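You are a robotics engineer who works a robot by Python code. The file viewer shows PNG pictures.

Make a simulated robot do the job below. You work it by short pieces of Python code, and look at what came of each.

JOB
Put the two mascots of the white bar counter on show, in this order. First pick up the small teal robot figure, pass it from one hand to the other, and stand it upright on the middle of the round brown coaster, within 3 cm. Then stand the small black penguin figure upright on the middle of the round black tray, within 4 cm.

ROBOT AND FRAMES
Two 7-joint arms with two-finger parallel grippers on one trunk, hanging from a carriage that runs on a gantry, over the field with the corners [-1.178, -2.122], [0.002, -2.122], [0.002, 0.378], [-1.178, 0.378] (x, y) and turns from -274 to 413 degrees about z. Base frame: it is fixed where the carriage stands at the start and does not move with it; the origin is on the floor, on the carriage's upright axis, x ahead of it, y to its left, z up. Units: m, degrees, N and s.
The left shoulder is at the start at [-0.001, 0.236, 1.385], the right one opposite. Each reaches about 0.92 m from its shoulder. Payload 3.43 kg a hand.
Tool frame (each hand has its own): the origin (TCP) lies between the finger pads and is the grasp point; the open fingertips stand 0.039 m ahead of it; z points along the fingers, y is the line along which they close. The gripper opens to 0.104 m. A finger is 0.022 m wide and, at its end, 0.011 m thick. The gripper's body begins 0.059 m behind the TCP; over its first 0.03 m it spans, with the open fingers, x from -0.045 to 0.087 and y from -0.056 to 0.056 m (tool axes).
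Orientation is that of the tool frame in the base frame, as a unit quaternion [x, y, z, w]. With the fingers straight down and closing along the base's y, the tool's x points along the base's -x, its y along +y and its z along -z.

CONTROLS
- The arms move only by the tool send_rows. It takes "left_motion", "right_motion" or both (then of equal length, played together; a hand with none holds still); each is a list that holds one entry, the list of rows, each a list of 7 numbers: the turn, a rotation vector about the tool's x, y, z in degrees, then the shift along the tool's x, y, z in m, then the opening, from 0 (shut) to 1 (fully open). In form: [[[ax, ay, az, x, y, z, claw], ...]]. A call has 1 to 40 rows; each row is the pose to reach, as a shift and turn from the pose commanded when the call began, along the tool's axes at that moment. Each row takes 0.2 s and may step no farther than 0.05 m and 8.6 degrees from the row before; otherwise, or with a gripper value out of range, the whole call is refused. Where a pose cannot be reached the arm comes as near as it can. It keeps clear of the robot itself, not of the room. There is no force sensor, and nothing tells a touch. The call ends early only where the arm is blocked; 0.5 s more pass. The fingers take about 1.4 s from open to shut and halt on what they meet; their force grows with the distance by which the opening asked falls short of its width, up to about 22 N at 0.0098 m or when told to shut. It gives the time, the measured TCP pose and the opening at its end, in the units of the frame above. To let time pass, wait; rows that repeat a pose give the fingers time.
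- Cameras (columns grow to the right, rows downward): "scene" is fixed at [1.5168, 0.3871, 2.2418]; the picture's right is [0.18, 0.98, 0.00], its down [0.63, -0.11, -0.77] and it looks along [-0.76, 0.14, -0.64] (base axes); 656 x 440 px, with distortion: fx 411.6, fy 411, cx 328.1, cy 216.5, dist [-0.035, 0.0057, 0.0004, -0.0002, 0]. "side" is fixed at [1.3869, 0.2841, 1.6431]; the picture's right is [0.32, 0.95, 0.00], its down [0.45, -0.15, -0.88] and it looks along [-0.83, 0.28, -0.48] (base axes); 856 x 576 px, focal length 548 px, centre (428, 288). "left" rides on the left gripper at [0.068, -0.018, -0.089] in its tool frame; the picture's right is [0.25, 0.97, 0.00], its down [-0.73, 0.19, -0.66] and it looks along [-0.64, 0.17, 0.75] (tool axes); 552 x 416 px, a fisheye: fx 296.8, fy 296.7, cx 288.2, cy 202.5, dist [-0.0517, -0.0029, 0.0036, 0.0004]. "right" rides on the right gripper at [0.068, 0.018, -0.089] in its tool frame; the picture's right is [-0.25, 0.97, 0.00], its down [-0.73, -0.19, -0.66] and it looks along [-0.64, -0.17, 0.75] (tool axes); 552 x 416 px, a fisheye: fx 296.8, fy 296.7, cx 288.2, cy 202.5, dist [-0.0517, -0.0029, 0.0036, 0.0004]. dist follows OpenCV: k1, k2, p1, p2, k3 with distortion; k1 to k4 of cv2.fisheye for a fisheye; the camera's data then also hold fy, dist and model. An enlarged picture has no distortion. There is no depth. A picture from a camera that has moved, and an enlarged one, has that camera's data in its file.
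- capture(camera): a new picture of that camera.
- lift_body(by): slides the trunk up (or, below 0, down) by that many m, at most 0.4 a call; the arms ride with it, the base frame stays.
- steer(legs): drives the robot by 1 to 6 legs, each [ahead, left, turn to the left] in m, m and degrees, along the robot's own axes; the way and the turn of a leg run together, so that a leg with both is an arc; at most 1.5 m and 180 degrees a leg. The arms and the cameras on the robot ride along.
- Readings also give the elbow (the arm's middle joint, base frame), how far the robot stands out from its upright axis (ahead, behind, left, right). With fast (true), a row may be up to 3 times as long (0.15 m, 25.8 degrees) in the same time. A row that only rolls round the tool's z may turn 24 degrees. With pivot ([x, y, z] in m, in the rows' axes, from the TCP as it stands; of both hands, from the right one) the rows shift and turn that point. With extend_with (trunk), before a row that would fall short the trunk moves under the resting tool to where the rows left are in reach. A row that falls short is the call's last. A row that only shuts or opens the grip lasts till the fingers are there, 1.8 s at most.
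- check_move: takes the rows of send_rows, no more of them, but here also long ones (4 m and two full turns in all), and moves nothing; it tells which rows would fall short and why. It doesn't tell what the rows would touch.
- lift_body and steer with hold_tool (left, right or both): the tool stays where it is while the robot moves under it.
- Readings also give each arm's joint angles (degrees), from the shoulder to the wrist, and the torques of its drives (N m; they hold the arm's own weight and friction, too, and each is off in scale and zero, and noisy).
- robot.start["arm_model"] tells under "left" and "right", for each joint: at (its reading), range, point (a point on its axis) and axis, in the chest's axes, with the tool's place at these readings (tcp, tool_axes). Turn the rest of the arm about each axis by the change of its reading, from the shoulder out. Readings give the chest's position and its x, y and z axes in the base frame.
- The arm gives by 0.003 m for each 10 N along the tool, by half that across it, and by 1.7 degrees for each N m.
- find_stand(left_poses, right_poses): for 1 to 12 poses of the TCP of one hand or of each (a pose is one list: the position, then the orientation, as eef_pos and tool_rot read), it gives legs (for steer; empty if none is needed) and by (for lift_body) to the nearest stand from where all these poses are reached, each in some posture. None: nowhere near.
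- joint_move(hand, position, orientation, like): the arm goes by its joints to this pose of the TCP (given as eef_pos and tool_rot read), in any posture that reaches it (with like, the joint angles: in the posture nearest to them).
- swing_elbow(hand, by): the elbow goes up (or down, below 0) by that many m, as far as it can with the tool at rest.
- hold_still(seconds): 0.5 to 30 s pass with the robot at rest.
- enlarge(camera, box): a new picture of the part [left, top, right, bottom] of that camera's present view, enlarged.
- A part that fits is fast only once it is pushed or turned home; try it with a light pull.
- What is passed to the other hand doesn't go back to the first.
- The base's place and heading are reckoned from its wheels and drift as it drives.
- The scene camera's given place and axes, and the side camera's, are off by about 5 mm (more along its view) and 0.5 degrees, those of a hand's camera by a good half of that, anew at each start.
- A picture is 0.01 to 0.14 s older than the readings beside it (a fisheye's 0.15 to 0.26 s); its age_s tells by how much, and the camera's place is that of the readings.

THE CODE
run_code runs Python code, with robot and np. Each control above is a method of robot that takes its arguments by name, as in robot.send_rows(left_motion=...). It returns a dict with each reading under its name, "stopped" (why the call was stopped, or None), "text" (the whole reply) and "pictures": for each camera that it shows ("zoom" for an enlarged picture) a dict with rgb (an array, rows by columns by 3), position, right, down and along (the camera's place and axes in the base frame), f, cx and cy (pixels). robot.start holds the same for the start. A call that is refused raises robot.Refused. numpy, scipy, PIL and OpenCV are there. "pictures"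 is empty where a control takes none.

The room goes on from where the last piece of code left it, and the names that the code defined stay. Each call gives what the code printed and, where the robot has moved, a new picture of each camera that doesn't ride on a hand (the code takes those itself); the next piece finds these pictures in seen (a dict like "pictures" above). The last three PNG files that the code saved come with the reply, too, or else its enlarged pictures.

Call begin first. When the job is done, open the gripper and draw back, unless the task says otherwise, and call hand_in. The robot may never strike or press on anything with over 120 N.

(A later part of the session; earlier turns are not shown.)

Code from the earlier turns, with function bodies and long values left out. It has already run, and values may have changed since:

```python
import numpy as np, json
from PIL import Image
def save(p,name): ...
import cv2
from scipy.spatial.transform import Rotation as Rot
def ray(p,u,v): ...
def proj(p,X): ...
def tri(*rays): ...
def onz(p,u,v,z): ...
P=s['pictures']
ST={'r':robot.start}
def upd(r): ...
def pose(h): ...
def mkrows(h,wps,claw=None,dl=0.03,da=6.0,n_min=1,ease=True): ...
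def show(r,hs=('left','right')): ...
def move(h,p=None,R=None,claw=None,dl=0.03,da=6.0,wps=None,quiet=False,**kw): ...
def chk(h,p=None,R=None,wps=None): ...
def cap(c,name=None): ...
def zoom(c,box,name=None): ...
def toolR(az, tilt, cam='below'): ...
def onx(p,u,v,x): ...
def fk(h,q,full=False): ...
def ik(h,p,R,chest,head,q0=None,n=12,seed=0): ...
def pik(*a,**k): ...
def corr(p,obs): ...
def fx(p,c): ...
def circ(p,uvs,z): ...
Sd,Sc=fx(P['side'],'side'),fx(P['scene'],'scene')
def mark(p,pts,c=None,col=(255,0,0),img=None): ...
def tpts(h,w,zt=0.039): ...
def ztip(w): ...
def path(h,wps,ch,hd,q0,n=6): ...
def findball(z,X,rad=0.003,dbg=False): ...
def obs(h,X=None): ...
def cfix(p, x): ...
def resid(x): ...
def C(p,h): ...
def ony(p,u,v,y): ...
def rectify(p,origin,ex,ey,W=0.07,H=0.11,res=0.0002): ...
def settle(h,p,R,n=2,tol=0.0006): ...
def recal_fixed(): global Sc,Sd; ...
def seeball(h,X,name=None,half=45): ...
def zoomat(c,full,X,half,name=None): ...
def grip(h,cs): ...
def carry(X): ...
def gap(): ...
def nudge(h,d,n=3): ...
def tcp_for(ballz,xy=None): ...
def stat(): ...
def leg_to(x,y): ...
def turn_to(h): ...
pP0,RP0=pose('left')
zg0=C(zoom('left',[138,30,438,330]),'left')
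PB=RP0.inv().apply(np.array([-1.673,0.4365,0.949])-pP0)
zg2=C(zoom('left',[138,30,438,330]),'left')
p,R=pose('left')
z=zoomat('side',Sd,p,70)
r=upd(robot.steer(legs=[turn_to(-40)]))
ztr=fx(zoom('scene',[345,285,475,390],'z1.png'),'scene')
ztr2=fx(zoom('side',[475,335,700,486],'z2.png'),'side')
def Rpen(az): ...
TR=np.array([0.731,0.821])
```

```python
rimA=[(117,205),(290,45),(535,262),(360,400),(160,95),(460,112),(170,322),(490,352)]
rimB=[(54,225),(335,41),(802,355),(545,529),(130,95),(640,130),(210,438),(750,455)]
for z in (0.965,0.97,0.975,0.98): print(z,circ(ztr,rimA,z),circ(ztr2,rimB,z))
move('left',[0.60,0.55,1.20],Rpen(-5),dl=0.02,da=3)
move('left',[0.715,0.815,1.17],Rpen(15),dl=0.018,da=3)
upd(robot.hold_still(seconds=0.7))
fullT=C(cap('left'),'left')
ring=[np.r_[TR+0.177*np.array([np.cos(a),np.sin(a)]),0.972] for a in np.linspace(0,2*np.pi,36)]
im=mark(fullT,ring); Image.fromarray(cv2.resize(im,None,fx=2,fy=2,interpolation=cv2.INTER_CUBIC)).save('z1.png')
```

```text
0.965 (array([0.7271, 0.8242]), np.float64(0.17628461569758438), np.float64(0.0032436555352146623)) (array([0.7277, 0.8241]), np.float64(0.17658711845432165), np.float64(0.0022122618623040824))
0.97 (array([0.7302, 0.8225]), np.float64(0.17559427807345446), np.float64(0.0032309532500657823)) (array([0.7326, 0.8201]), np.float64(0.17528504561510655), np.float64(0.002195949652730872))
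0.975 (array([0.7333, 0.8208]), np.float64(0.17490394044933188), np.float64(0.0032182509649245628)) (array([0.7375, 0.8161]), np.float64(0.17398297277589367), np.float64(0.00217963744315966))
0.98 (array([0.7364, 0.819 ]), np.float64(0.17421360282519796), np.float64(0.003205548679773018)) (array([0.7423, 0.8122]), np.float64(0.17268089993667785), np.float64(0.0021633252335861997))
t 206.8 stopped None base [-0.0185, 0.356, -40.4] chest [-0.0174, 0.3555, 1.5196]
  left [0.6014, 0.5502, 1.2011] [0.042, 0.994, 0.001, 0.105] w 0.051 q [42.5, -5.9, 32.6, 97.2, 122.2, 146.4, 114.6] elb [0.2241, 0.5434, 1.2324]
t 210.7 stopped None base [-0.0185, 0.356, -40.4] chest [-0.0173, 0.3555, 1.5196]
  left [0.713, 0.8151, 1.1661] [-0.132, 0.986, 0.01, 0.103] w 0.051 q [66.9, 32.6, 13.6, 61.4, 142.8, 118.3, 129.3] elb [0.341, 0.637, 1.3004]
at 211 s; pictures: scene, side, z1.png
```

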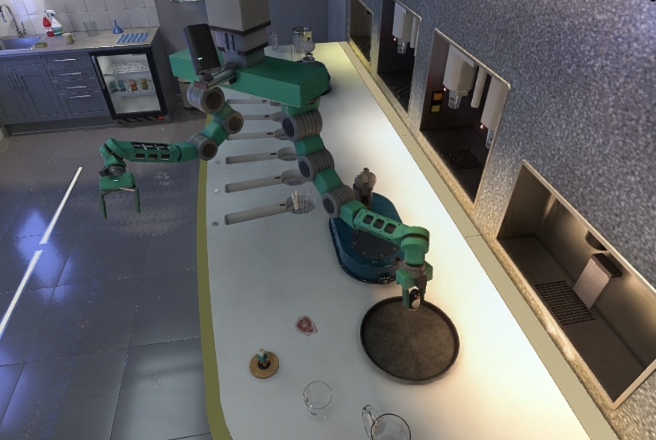

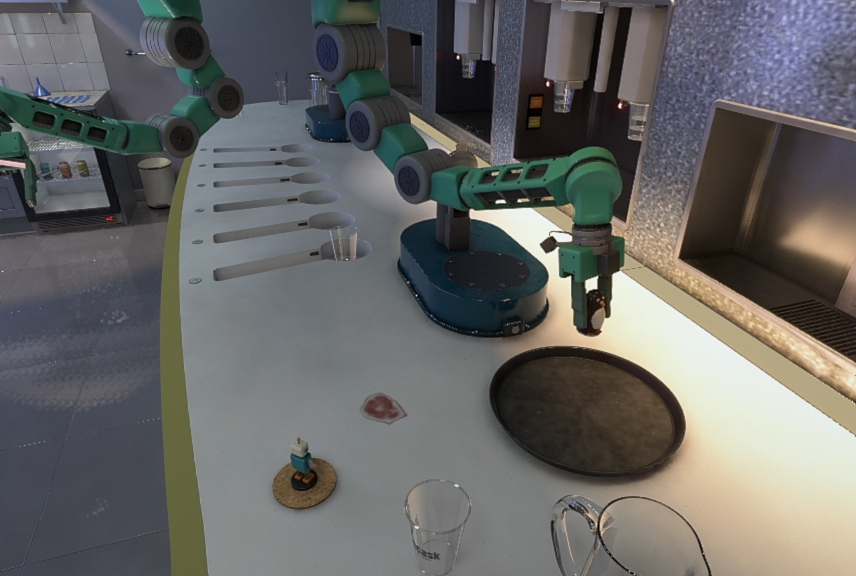

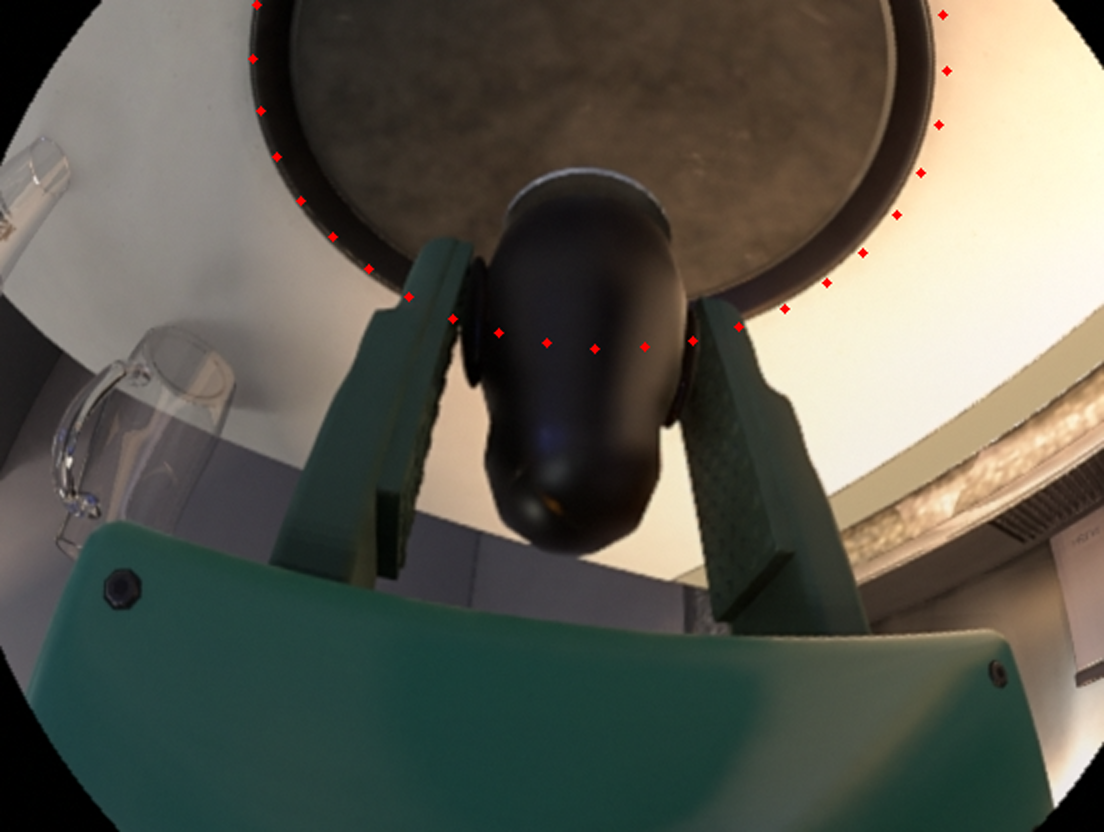

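```python
rp=np.array([(254,5),(250,50),(259,111),(276,158),(300,202),(333,238),(369,269),(405,293),(931,15),(935,65),(928,120),(911,167),(888,207),(855,246),(821,277),(780,303),(745,319)])/2-0.25
for z in (0.968,0.972,0.976): print(z,circ(fullT,rp,z))
TR=circ(fullT,rp,0.970)[0]; print(TR)
Rf=Rpen(15)
def ptcp(zb): return np.r_[TR,zb]-Rf.apply(PB)
move('left',ptcp(1.03),Rf,dl=0.012)
move('left',ptcp(0.975),Rf,dl=0.008); upd(robot.hold_still(seconds=0.7))
def pstat(name=None):
    p,R=pose('left'); b=p+R.apply(PB); print('  base',b,'tilt',np.degrees((R*RP0.inv()).apply([0,0,1])[:2]),'tq',ST['r']['left_joint torques'],'elb',ST['r']['left_elbow'])
pstat()
zg2=C(zoom('left',[138,30,438,330]),'left'); Image.fromarray(np.hstack([zg0['rgb'],zg2['rgb']])).save('z1.png')
zoomat('side',Sd,np.r_[TR,0.99],55,'z2.png');
```

```text
0.968 (array([0.734 , 0.8177]), np.float64(0.1767977522847098), np.float64(0.001094344155148197))
0.972 (array([0.7326, 0.8171]), np.float64(0.17415910567710616), np.float64(0.0010780114390651074))
0.976 (array([0.7311, 0.8165]), np.float64(0.17152045906950208), np.float64(0.0010616787229811575))
[0.7333 0.8174]
t 213.5 stopped None base [-0.0185, 0.356, -40.4] chest [-0.0173, 0.3555, 1.5196]
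  left [0.7314, 0.8163, 1.0794] [-0.136, 0.985, 0.014, 0.107] w 0.051 q [66.2, 37.7, 4.9, 51.7, 152.2, 98.6, 139.6] elb [0.3498, 0.6376, 1.298]
t 215.4 stopped None base [-0.0185, 0.356, -40.4] chest [-0.0173, 0.3556, 1.5196]
  left [0.7292, 0.8181, 1.0249] [-0.134, 0.985, 0.015, 0.105] w 0.051 q [66.2, 41.1, 0.0, 44.6, 156.5, 87.7, 143.5] elb [0.3501, 0.6431, 1.2974]
  base [0.7325 0.8193 0.9749] tilt [-0.0747 -0.0173] tq [-1.17, 24.99, 15.19, 10.37, -0.01, -0.06, -0.09] elb [0.3501, 0.6431, 1.2974]
at 216 s; pictures: scene, side, z1.png, z2.png
```

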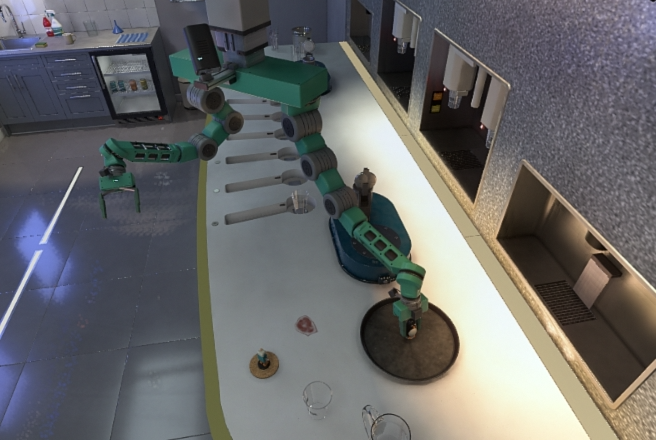

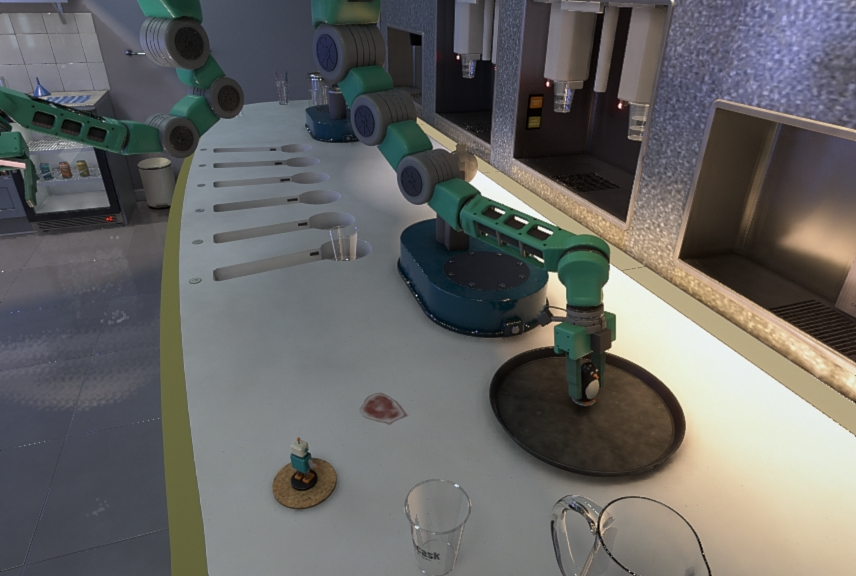

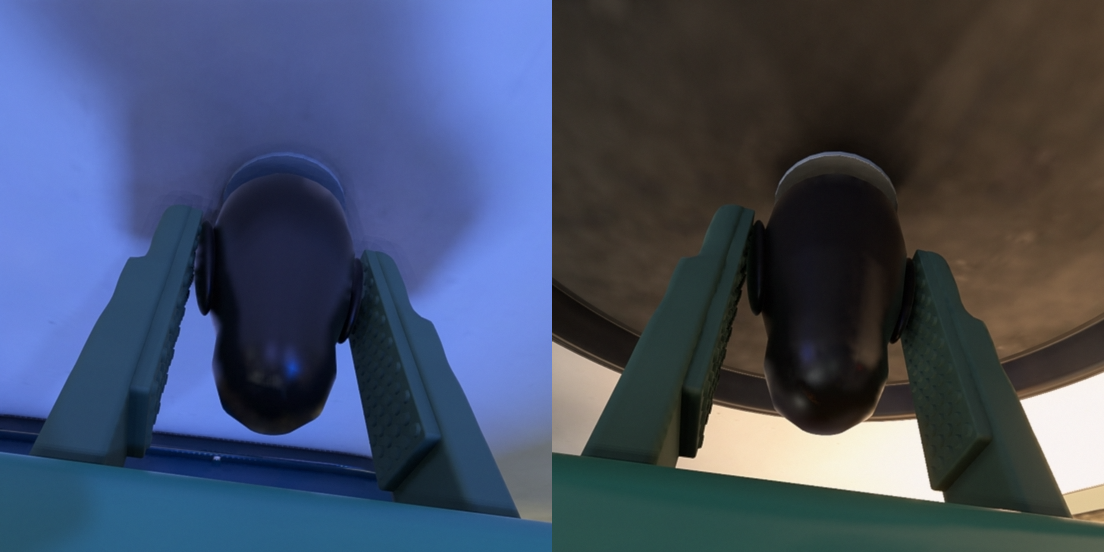

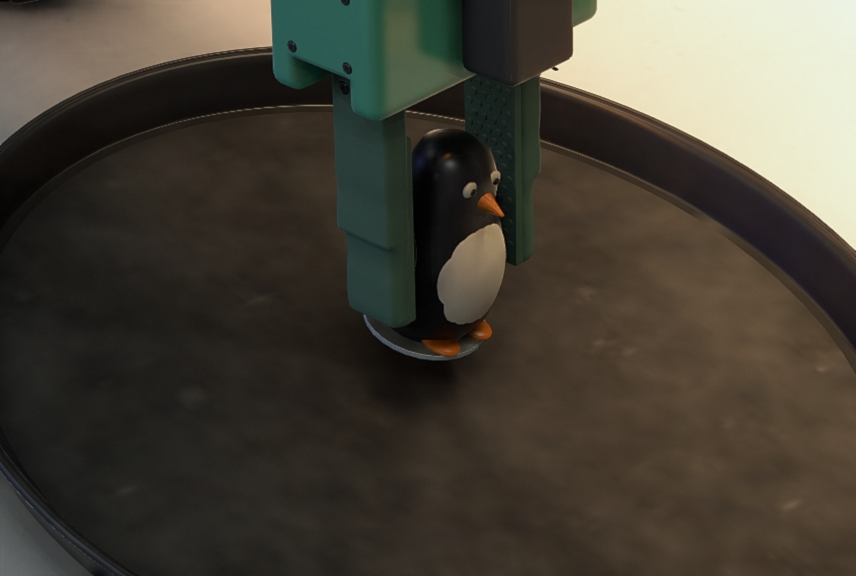

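```python
nudge('left',[0,0,-0.013],n=5); pstat()
base_t=np.array(ST['r']['left_joint torques'])
for i in range(10):
    nudge('left',[0,0,-0.0015],n=2); pstat()
    t=np.array(ST['r']['left_joint torques'])
    if (base_t[1]-t[1])>1.0 and (base_t[3]-t[3])>0.6: print('touch'); break
    p,R=pose('left')
    if (p+R.apply(PB))[2]<0.949: break
zg2=C(zoom('left',[138,30,438,330]),'left'); Image.fromarray(np.hstack([zg0['rgb'],zg2['rgb']])).save('z1.png')
zoomat('side',Sd,np.r_[TR,0.99],55,'z2.png');
```

```text
left moved mm [ -1.1  -0.9 -11.8] now [0.728  0.8173 1.0131]
  base [0.7314 0.8184 0.9631] tilt [-0.0747 -0.0173] tq [-1.4, 25.49, 14.82, 10.44, -0.04, -0.02, -0.14] elb [0.356, 0.6443, 1.3049]
left moved mm [ 0.7  0.9 -1.7] now [0.7287 0.8182 1.0114]
  base [0.7321 0.8193 0.9614] tilt [-0.0747 -0.0173] tq [-1.59, 25.69, 15.56, 10.44, -0.06, -0.12, -0.09] elb [0.356, 0.6443, 1.3049]
left moved mm [ 0.2 -1.  -1.1] now [0.7289 0.8172 1.0103]
  base [0.7323 0.8183 0.9603] tilt [-0.0747 -0.0173] tq [-1.31, 25.6, 15.03, 10.35, 0.03, 0.03, -0.11] elb [0.3517, 0.6423, 1.306]
left moved mm [ 1.2  0.3 -2.8] now [0.7301 0.8175 1.0075]
  base [0.7335 0.8186 0.9575] tilt [-0.0747 -0.0173] tq [-1.11, 25.16, 15.09, 10.15, -0.01, -0.04, -0.12] elb [0.3517, 0.6423, 1.306]
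left moved mm [-1.2 -0.5  0.1] now [0.7289 0.817  1.0076]
  base [0.7323 0.8181 0.9576] tilt [-0.0747 -0.0173] tq [-1.67, 25.49, 14.96, 9.7, 0.06, 0.02, -0.14] elb [0.3563, 0.645, 1.3048]
left moved mm [ 0.4  0.  -2.4] now [0.7293 0.817  1.0052]
  base [0.7327 0.8181 0.9552] tilt [-0.0747 -0.0173] tq [-1.64, 26.08, 14.79, 9.63, 0.04, 0.0, -0.11] elb [0.3575, 0.6447, 1.305]
left moved mm [ 0.7  0.8 -0.7] now [0.73   0.8178 1.0045]
  base [0.7334 0.8189 0.9545] tilt [-0.0747 -0.0173] tq [-0.88, 25.79, 14.78, 9.73, -0.03, -0.08, -0.15] elb [0.3553, 0.6456, 1.3056]
left moved mm [-0.2 -1.7 -0.6] now [0.7298 0.8161 1.0039]
  base [0.7332 0.8171 0.9539] tilt [-0.0901  0.0957] tq [-1.11, 22.72, 13.76, 9.11, -0.2, -0.04, -0.1] elb [0.3553, 0.6456, 1.3056]
touch
at 228 s; pictures: scene, side, z1.png, z2.png
```

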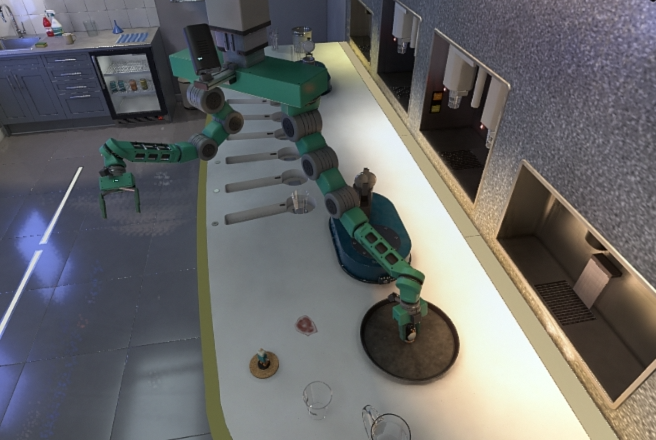

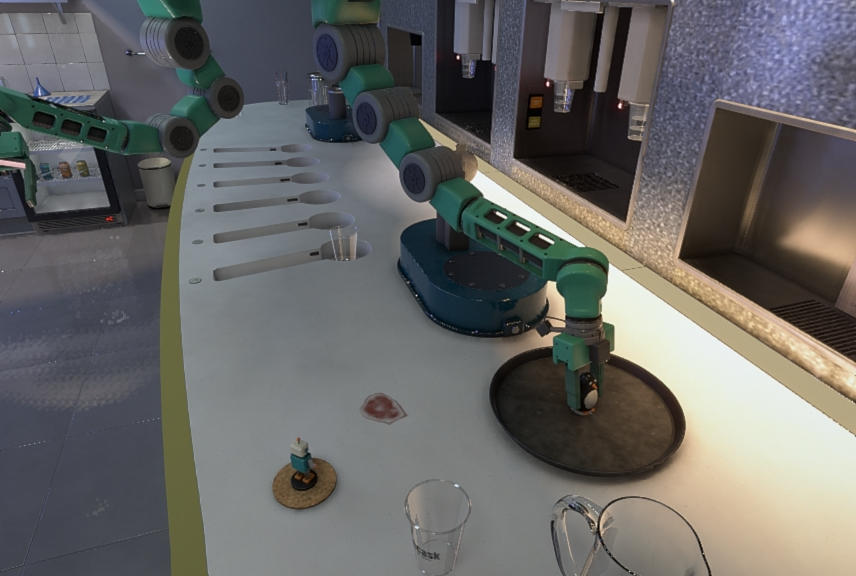

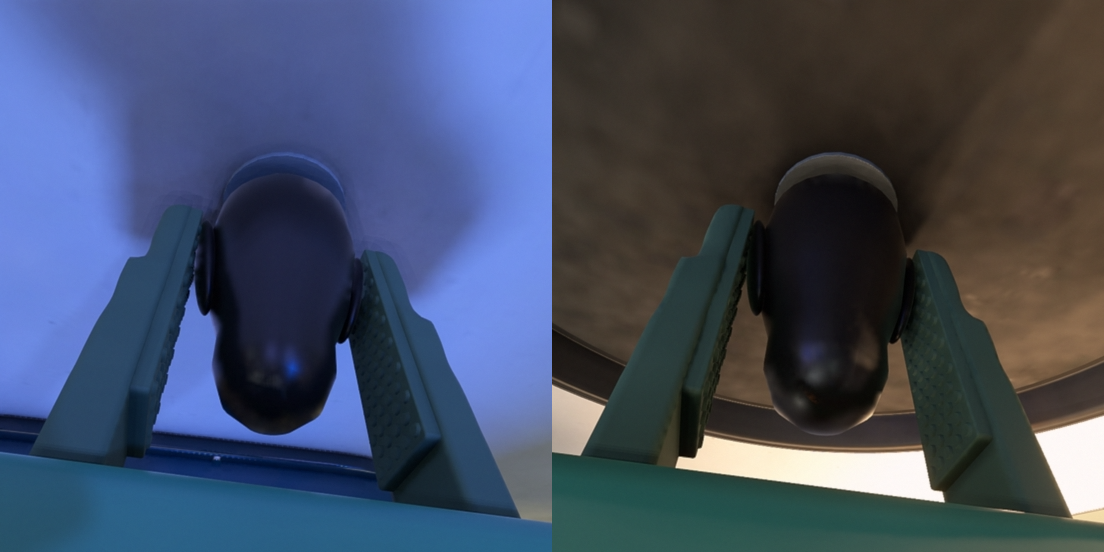

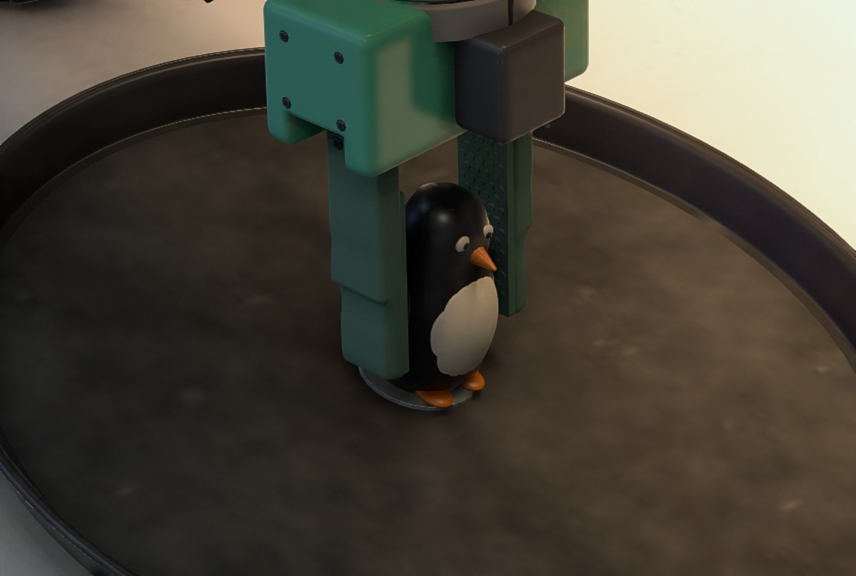

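```python
grip('left',[0.38,0.44,0.48,0.52,0.57,0.63,0.7,0.8])
p,R=pose('left'); d=R.apply([0,0,1])
move('left',p-0.09*d,None,dl=0.008)
move('left',p-0.17*d,None,dl=0.02,claw=1.0)
upd(robot.hold_still(seconds=0.8))
fullE=C(cap('left'),'left'); ze=C(zoomat('left',fullE,np.r_[TR,0.99],60,'z1.png'),'left')
zse=fx(zoomat('side',Sd,np.r_[TR,0.99],55,'z2.png'),'side')
```

```text
t 231.4 stopped None base [-0.0185, 0.356, -40.4] chest [-0.0172, 0.3556, 1.5196]
  left [0.7303, 0.8159, 1.0017] [-0.133, 0.986, 0.015, 0.102] w 0.0828 q [66.2, 44.9, -3.1, 38.8, 158.7, 81.8, 145.6] elb [0.3584, 0.6436, 1.3103]
t 234.3 stopped None base [-0.0185, 0.356, -40.4] chest [-0.0173, 0.3556, 1.5196]
  left [0.7126, 0.8118, 1.0901] [-0.133, 0.986, 0.015, 0.102] w 0.0828 q [66.4, 31.9, 8.6, 57.6, 149.1, 104.6, 136.4] elb [0.3318, 0.6349, 1.283]
t 235.5 stopped None base [-0.0185, 0.356, -40.4] chest [-0.0173, 0.3556, 1.5196]
  left [0.6967, 0.8052, 1.1679] [-0.134, 0.985, 0.015, 0.104] w 0.1039 q [66.6, 27.3, 16.6, 65.8, 140.5, 121.1, 128.1] elb [0.3276, 0.6309, 1.2867]
at 236 s; pictures: scene, side, z1.png, z2.png
```

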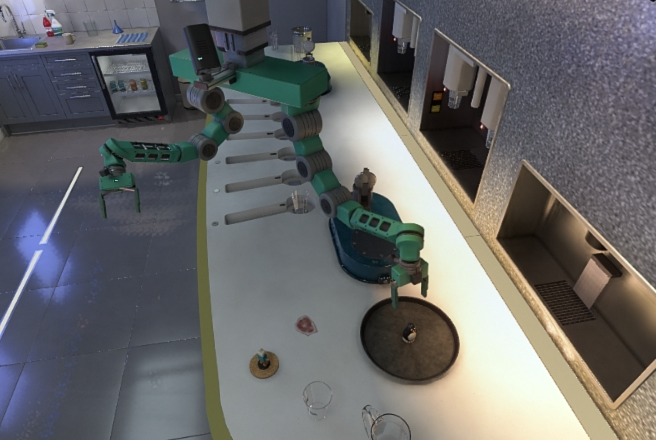

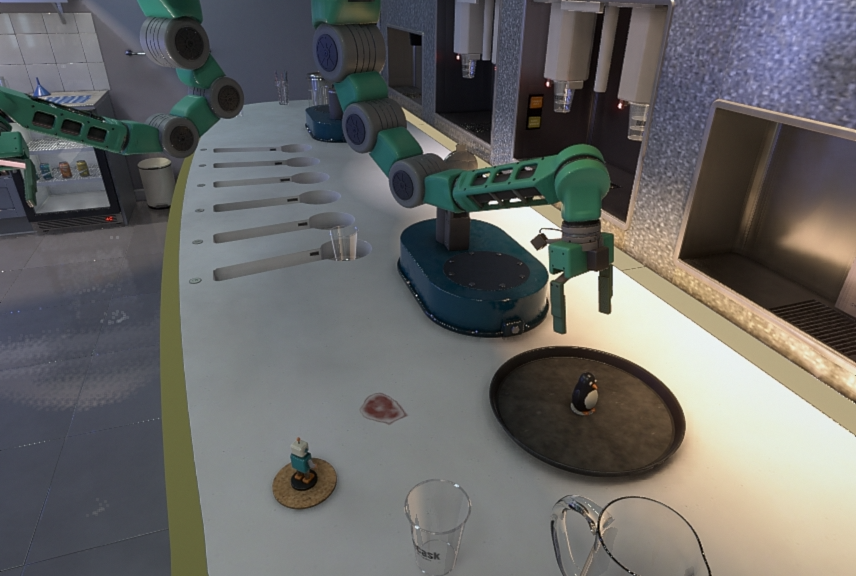

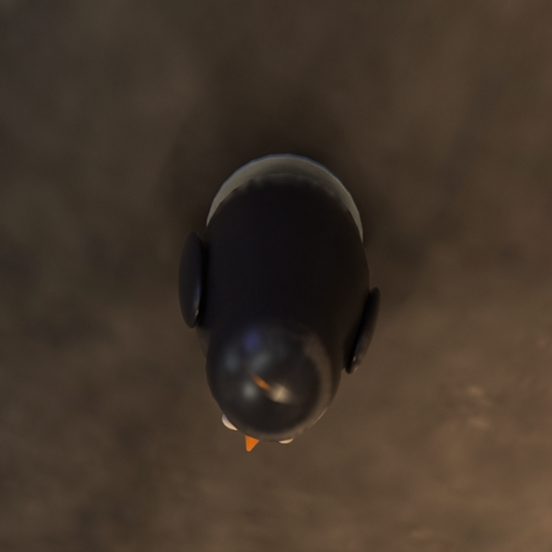

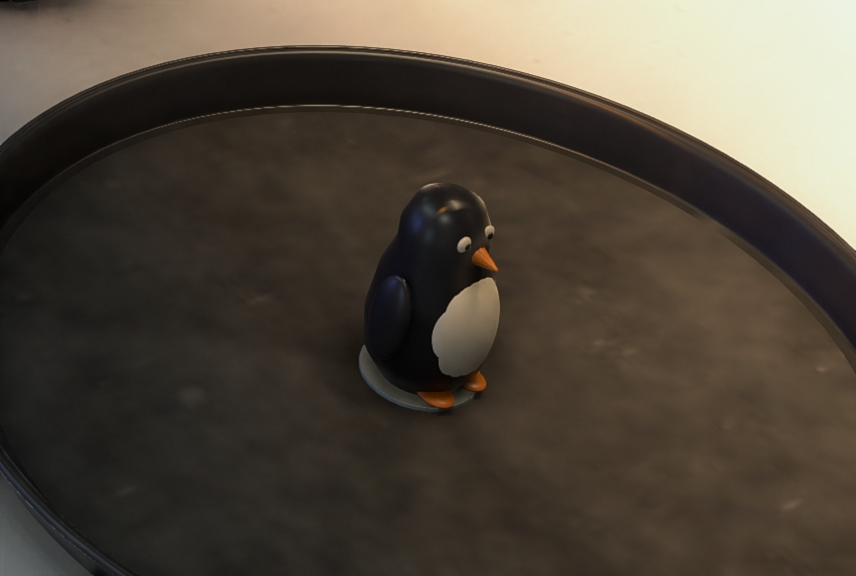

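```python
move('left',[0.58,0.52,1.27],Rpen(-10),dl=0.025,da=4)
r=upd(robot.steer(legs=[leg_to(-0.15,-0.15)])); show(r)
upd(robot.hold_still(seconds=3))
za=fx(zoom('side',[255,425,355,515],'z1.png'),'side')
zb=fx(zoom('scene',[345,285,475,390],'z2.png'),'scene')
now=cap('side'); Image.fromarray(np.vstack([P['side']['rgb'][40:,150:760],now['rgb'][40:,150:760]])).save('z3.png')
print('penguin base, side view',onz(zse,421,368,0.956),'tray (side)',circ(ztr2,rimB,0.969)[0])
```

```text
t 239.6 stopped None base [-0.0185, 0.356, -40.4] chest [-0.018, 0.3557, 1.5456]
  left [0.5781, 0.5214, 1.2693] [0.087, 0.991, -0.007, 0.104] w 0.1039 q [39.1, -16.4, 51.8, 92.3, 115.0, 155.8, 105.3] elb [0.2144, 0.5354, 1.2778]
t 242.7 stopped None base [-0.1531, -0.1526, -40.1] chest [-0.1539, -0.1524, 1.5458]
  left [0.4425, 0.015, 1.2703] [0.086, 0.991, -0.007, 0.104] w 0.1039 q [39.1, -16.4, 51.7, 92.3, 115.1, 155.8, 105.3] elb [0.0781, 0.0293, 1.2781]
  right [0.1117, -0.6523, 1.318] [0.886, 0.049, 0.461, -0.023] w 0.1037 q [14.1, -28.0, 70.9, 73.4, 76.8, -100.7, 159.2] elb [-0.2671, -0.3838, 1.3091]
penguin base, side view [0.7359 0.8181 0.956 ] tray (side) [0.7316 0.8209]
at 246 s; pictures: scene, side, z1.png, z2.png, z3.png
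```

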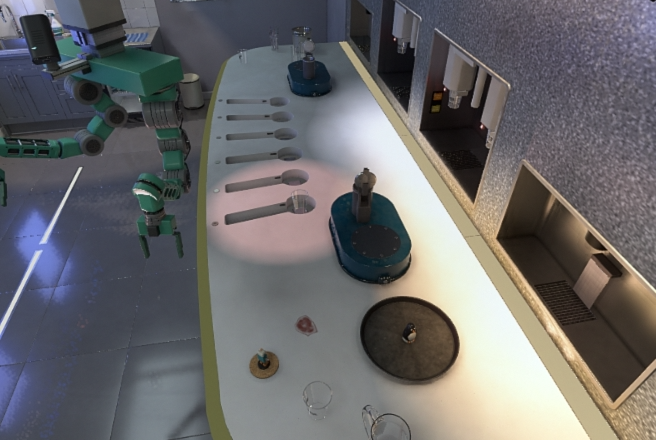

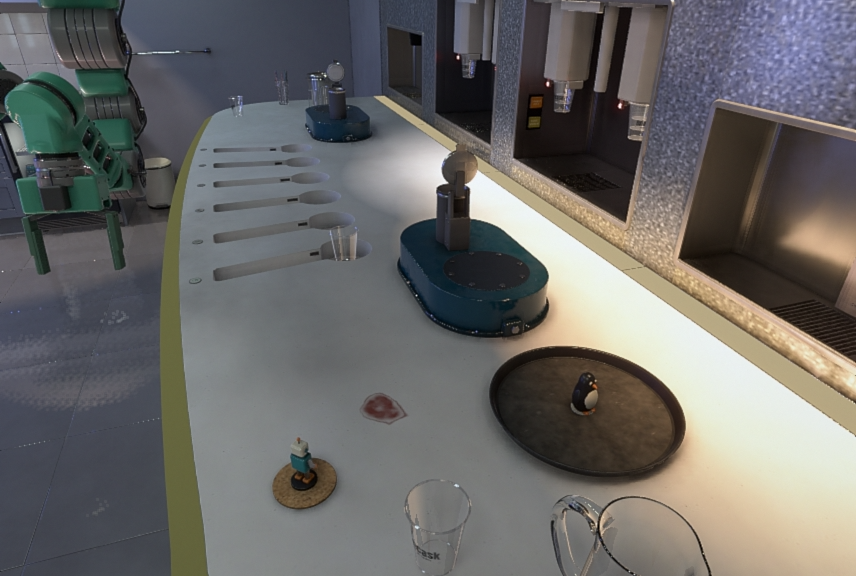

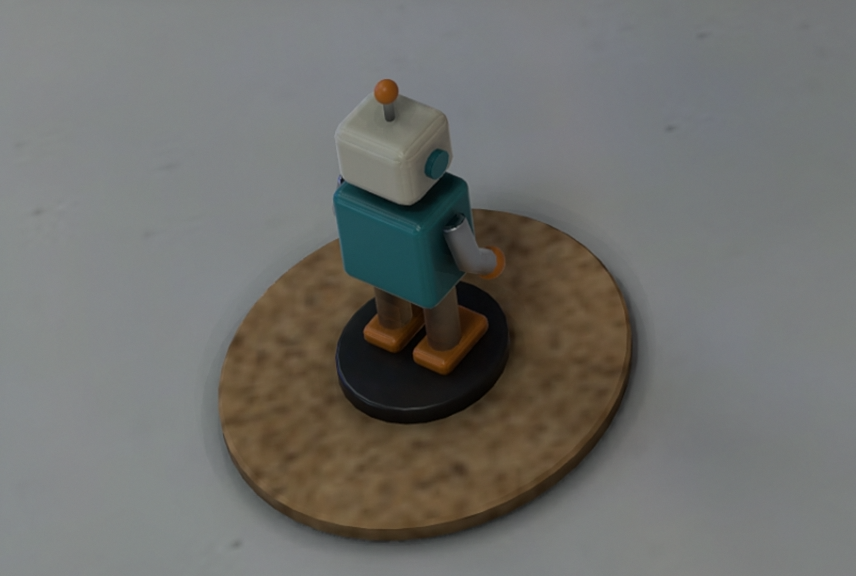

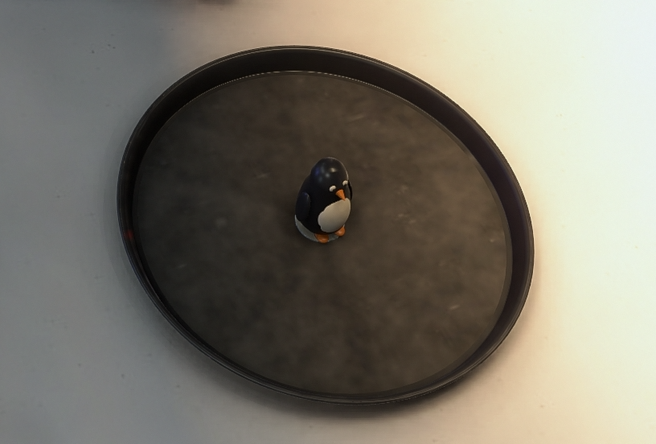

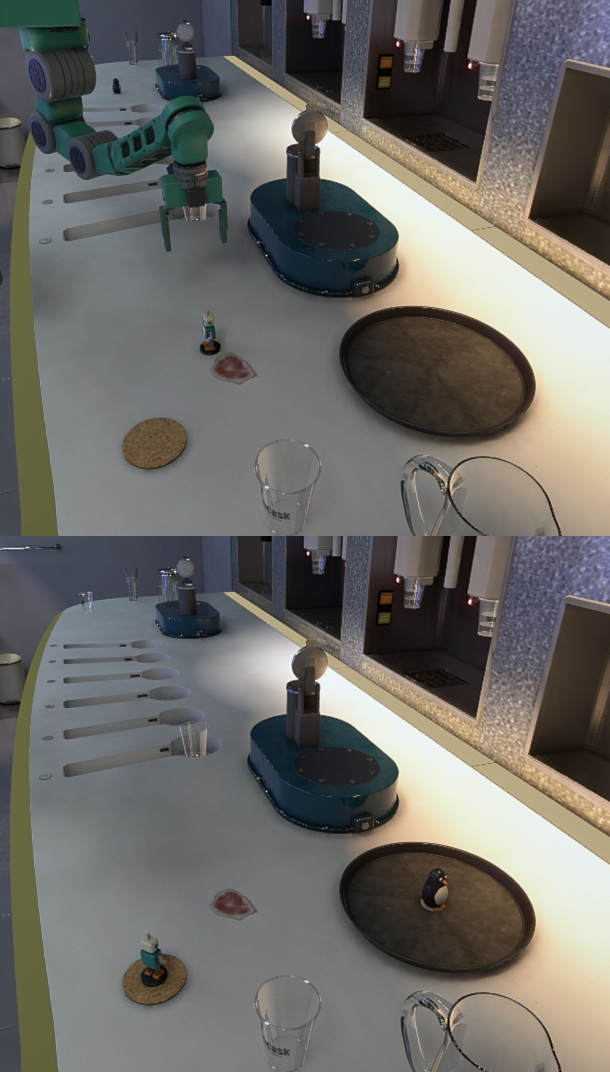

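Request:
hand_in()

```text
Handed in.
```

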